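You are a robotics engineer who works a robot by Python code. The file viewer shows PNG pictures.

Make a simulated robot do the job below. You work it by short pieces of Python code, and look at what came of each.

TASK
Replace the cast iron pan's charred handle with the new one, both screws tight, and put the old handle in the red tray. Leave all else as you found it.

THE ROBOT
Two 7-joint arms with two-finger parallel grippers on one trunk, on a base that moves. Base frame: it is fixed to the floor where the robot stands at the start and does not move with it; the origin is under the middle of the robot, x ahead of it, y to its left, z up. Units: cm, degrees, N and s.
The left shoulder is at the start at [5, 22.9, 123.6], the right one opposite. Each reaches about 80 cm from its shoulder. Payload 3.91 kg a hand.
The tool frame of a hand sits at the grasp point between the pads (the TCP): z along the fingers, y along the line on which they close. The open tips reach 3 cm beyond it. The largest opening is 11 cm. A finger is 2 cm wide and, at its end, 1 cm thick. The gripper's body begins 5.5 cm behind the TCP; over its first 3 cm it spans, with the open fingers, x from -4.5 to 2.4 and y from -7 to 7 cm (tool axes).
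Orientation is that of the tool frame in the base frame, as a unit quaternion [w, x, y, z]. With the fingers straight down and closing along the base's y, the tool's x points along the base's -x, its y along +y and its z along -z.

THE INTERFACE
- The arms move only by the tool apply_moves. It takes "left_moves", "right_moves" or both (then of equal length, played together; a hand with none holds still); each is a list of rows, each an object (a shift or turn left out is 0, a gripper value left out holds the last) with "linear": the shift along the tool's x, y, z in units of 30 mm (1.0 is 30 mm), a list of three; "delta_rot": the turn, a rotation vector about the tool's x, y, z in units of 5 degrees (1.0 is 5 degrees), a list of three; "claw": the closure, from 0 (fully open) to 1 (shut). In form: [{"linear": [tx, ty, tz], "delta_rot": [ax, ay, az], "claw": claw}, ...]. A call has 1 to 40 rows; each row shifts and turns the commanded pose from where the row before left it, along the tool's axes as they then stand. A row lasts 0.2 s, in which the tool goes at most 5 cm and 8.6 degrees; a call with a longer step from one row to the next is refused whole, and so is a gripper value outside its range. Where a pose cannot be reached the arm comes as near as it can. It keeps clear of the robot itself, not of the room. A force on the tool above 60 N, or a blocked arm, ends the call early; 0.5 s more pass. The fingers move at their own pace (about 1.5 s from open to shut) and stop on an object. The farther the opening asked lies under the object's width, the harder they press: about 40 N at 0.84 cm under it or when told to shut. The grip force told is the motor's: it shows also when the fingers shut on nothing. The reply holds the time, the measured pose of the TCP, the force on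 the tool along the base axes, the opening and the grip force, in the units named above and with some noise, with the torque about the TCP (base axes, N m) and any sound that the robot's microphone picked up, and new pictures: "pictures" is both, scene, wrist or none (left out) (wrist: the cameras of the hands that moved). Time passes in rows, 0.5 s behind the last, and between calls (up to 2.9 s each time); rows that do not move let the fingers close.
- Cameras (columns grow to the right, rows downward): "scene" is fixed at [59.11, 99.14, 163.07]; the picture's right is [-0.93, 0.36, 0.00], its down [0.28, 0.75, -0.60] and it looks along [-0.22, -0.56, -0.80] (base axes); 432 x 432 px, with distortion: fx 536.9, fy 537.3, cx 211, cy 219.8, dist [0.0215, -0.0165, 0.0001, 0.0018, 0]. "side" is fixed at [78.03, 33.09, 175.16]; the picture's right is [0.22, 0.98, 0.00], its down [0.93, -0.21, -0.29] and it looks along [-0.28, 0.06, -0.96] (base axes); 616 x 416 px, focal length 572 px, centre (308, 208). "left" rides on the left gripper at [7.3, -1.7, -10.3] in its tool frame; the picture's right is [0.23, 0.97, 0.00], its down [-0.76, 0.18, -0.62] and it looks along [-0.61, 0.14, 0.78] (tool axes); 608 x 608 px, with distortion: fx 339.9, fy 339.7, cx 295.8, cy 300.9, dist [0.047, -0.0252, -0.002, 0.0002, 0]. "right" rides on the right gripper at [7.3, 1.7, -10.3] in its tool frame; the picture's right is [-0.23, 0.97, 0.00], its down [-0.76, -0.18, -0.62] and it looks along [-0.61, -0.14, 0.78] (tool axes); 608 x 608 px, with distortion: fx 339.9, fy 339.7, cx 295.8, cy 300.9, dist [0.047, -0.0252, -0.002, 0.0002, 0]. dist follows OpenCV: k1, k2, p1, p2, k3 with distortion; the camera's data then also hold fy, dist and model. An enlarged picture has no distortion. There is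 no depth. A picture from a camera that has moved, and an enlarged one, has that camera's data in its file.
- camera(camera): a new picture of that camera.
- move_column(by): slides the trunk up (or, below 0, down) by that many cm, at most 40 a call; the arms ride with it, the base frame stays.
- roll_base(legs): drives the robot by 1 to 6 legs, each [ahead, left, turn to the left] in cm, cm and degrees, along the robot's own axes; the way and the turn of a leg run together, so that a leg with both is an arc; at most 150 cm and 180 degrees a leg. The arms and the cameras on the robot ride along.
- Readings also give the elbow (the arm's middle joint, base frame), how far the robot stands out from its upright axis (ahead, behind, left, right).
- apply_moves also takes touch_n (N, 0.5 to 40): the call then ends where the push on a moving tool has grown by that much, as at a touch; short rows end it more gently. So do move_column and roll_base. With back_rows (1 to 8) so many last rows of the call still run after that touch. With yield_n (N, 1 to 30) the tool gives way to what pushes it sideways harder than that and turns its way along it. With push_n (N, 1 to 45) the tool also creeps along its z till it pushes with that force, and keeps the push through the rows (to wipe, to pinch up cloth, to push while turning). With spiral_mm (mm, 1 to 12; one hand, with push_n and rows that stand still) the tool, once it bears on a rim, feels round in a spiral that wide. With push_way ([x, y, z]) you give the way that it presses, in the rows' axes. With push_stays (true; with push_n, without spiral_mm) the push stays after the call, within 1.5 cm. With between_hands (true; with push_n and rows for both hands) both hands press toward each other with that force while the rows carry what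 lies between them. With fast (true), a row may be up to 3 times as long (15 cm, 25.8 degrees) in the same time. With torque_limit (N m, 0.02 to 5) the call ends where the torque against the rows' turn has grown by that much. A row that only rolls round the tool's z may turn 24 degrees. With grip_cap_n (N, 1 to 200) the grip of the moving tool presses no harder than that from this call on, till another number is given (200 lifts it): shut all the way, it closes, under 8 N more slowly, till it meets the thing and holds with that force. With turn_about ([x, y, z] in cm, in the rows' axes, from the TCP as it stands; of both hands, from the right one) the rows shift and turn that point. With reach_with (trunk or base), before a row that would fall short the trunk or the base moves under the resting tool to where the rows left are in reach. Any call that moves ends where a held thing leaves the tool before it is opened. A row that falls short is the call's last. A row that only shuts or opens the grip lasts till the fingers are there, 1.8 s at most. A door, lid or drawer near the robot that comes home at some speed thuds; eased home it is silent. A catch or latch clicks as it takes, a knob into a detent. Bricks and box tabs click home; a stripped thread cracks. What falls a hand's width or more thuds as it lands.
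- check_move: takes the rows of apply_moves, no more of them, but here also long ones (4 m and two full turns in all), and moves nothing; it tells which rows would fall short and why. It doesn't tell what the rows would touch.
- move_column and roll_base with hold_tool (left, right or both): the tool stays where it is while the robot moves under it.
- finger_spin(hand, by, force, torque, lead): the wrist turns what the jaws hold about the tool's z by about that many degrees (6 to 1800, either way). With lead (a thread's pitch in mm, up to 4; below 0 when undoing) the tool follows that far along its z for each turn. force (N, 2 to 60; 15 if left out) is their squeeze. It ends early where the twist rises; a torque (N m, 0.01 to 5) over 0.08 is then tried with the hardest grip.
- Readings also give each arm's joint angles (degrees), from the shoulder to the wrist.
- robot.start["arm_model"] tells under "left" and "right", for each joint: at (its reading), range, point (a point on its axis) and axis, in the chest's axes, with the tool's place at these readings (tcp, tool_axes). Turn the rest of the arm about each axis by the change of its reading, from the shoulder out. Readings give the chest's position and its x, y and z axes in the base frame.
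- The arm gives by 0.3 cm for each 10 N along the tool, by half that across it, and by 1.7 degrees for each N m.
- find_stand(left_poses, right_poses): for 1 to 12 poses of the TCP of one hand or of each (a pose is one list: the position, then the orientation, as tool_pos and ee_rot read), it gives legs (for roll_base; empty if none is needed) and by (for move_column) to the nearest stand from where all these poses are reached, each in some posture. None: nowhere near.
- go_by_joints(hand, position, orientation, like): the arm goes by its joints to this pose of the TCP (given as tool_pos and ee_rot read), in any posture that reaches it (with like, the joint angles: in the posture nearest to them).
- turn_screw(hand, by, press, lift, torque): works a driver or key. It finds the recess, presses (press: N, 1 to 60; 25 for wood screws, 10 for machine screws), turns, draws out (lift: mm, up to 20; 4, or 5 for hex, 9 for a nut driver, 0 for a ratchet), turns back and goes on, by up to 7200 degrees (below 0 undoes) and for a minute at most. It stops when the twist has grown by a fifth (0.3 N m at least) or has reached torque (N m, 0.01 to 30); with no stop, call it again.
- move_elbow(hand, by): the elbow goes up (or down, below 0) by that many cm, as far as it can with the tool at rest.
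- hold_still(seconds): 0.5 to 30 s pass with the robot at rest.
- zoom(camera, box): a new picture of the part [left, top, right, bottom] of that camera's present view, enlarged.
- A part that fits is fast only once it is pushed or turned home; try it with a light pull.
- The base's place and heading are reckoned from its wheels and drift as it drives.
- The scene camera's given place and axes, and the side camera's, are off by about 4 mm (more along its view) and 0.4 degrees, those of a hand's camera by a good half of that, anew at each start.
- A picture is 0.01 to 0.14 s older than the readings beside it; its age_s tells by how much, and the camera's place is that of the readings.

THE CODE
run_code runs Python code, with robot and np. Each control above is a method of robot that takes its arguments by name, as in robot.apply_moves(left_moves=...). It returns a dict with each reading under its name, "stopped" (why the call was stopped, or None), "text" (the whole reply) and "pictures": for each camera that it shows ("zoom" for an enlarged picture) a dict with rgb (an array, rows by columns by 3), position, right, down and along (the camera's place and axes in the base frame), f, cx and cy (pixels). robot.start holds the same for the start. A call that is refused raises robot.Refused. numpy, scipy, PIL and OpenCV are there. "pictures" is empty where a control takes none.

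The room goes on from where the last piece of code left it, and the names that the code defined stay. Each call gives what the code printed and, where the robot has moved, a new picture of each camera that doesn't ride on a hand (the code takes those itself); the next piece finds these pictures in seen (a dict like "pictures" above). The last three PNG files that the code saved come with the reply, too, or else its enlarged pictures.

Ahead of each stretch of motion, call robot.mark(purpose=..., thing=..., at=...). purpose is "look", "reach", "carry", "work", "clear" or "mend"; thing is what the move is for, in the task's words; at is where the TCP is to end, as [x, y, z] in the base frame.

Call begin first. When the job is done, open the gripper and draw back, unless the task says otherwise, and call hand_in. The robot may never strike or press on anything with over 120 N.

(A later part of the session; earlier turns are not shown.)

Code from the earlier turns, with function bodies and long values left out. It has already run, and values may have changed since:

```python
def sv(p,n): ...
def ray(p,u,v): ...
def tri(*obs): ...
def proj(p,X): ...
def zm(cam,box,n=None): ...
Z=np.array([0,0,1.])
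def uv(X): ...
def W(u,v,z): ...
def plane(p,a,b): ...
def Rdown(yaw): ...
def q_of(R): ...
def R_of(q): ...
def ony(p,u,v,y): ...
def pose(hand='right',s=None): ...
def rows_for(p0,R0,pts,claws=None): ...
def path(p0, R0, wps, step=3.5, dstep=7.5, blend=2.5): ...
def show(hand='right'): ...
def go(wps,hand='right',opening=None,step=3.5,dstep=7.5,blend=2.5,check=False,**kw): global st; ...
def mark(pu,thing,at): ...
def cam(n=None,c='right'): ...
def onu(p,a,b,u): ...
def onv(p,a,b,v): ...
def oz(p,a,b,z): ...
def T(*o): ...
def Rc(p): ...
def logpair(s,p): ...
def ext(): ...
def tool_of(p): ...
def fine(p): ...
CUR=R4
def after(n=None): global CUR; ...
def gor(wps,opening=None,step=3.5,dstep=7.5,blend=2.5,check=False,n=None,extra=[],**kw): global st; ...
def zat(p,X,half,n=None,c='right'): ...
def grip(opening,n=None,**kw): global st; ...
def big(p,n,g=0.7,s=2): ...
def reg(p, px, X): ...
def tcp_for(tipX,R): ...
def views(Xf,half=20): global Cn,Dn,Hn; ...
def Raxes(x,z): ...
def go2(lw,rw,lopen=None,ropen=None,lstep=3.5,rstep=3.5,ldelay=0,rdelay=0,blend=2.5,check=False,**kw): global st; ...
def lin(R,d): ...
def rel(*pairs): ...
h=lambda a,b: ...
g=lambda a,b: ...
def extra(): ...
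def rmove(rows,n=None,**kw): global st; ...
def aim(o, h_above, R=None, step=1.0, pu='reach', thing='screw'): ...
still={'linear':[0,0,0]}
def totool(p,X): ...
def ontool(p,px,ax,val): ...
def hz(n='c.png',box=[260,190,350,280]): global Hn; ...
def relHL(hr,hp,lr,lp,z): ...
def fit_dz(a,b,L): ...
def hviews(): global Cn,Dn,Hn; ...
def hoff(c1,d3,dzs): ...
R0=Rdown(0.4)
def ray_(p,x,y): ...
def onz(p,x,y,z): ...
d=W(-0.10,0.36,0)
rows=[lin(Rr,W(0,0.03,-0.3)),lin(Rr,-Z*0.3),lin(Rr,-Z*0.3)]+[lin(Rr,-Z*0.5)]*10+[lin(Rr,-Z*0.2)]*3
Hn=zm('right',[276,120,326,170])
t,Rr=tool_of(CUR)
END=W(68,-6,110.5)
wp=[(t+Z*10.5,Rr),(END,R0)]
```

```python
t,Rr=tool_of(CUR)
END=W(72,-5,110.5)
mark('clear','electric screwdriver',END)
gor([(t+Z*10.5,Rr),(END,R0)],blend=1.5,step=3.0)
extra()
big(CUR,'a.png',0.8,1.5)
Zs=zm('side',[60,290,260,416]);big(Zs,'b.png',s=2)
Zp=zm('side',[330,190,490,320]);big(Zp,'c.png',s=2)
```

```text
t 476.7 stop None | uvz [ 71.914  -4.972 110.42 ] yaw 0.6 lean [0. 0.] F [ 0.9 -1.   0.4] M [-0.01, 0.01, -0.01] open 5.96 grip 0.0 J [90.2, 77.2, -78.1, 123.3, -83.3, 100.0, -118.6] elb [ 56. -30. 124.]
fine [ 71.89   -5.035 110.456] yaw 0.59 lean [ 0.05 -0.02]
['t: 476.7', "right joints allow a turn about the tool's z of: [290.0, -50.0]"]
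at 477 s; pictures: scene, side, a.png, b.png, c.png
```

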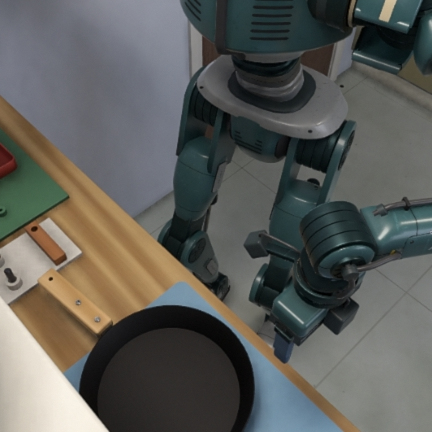

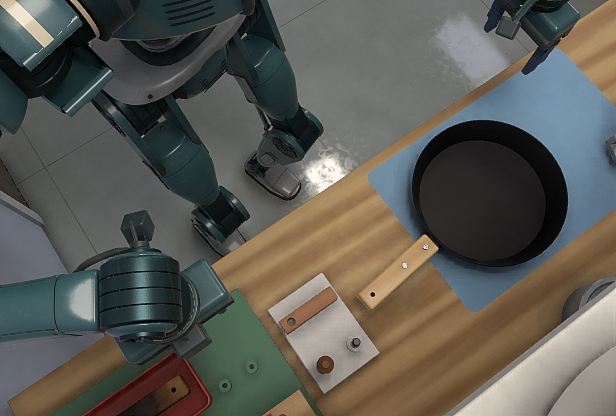

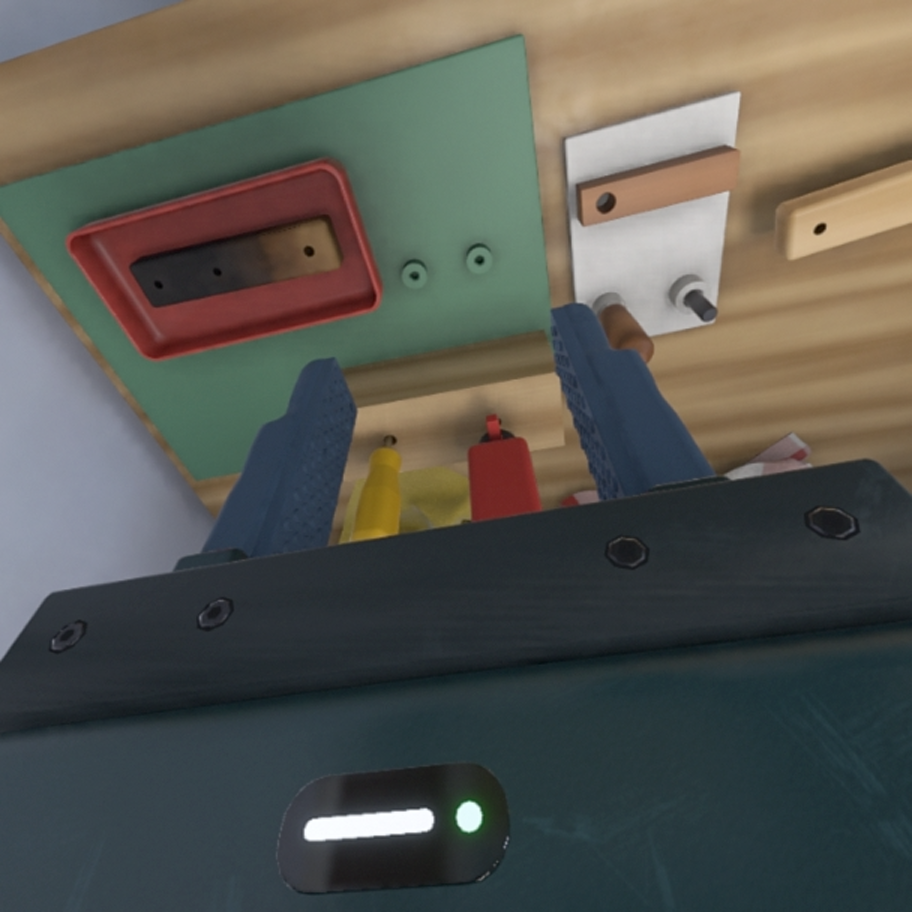

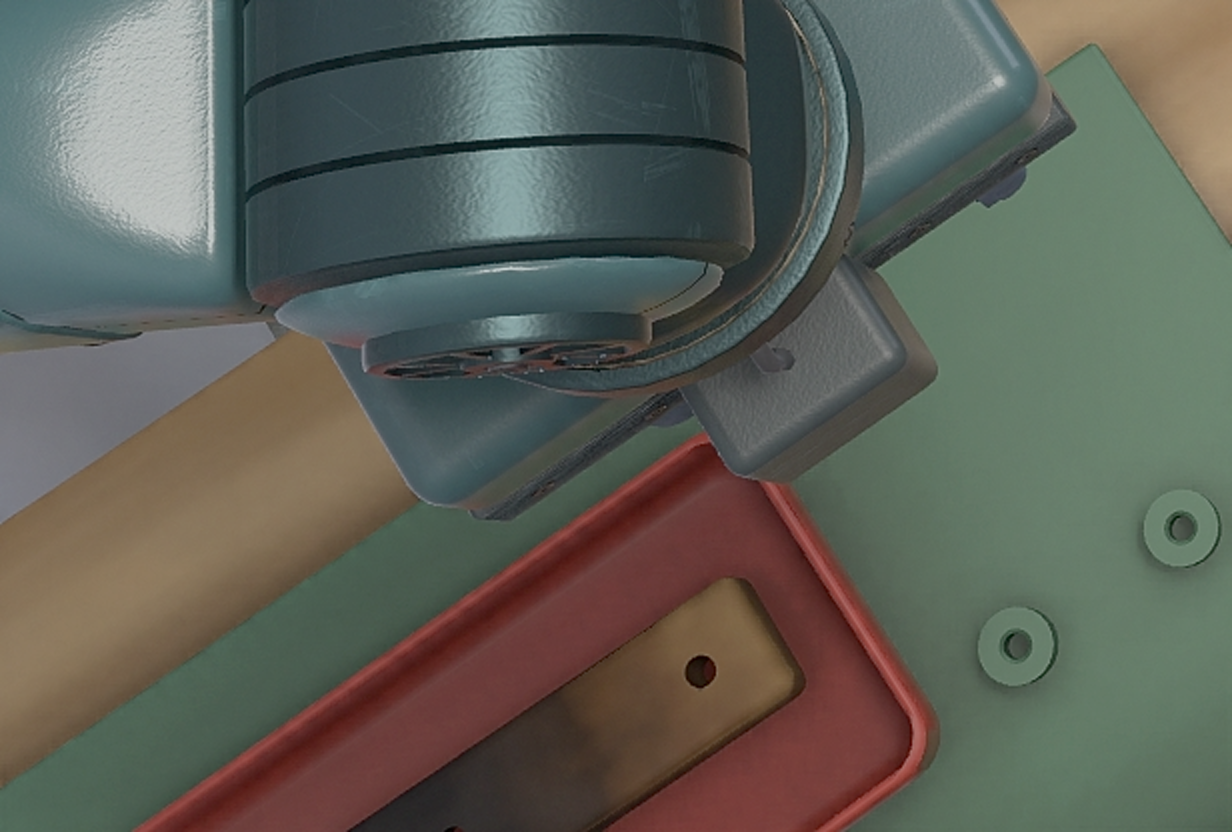

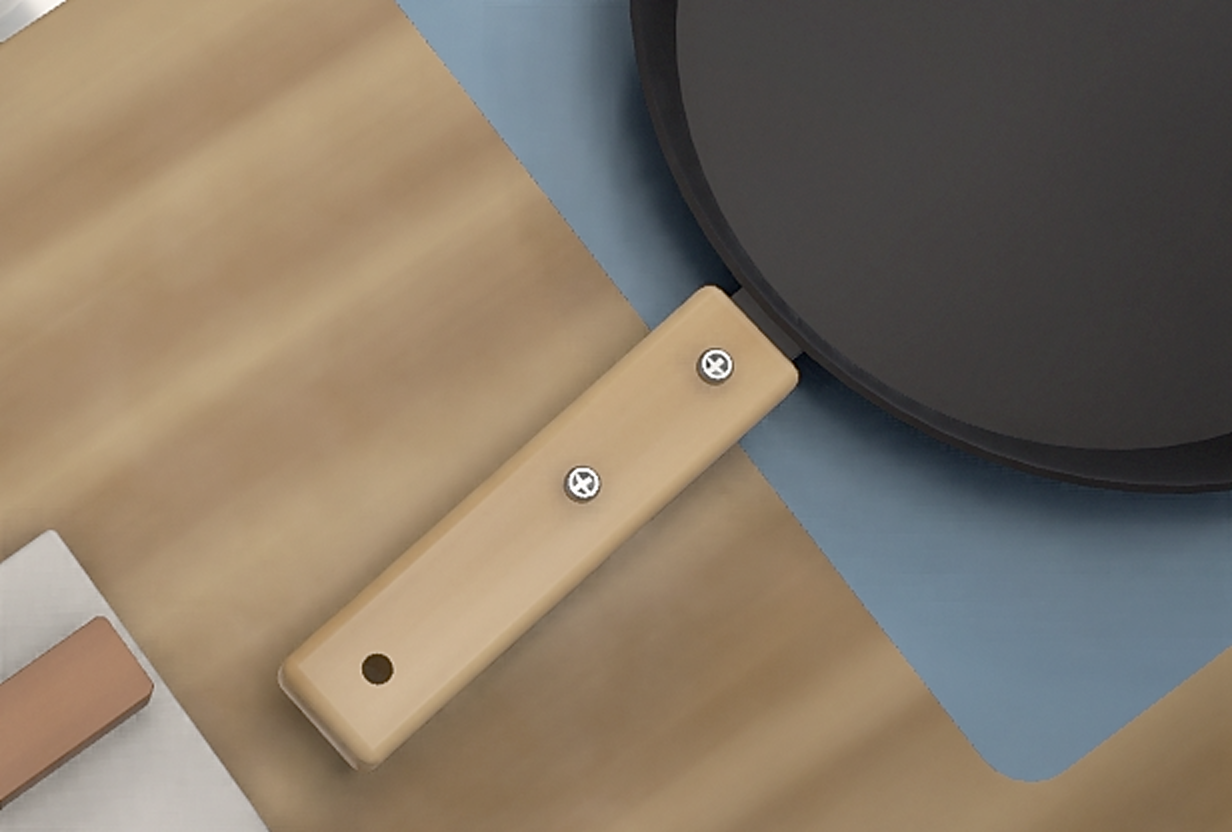

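```python
from PIL import Image
a=robot.start['pictures']['side']['rgb'];b=robot.camera(camera='side')['pictures']['side']['rgb']
Image.fromarray(np.vstack([a,b]).astype('uint8')).resize((924,1248)).save('a.png')
a=robot.start['pictures']['scene']['rgb'];b=robot.camera(camera='scene')['pictures']['scene']['rgb']
Image.fromarray(np.hstack([a,b]).astype('uint8')).resize((1296,648)).save('b.png')
```

```text
at 477 s; pictures: a.png, b.png
```

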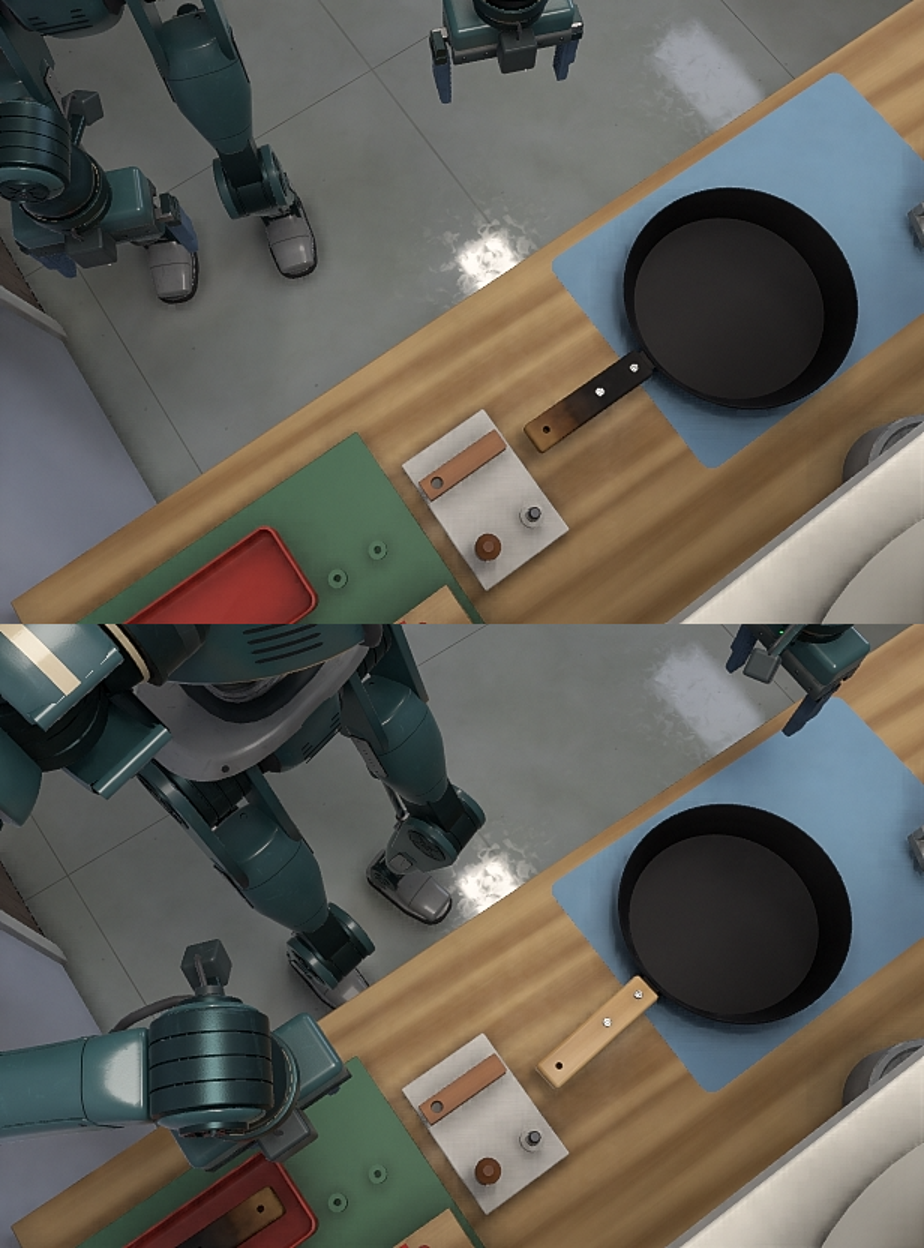

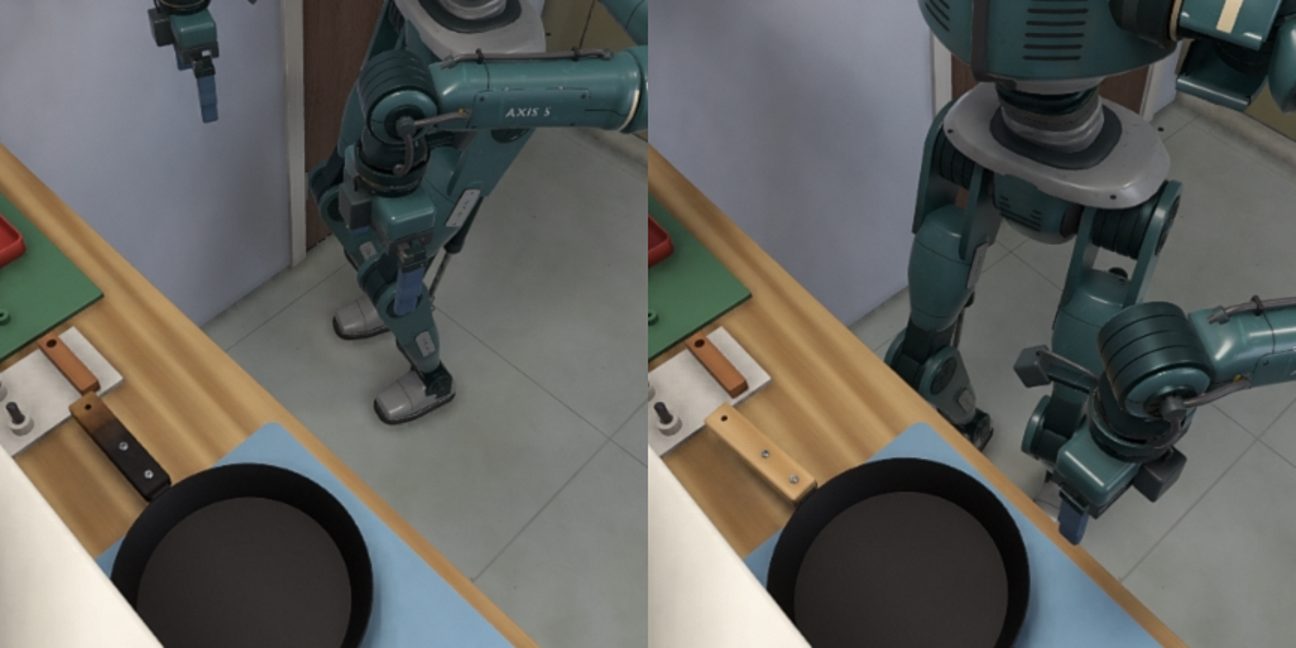

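Request:
hand_in()

```text
Handed in.
```

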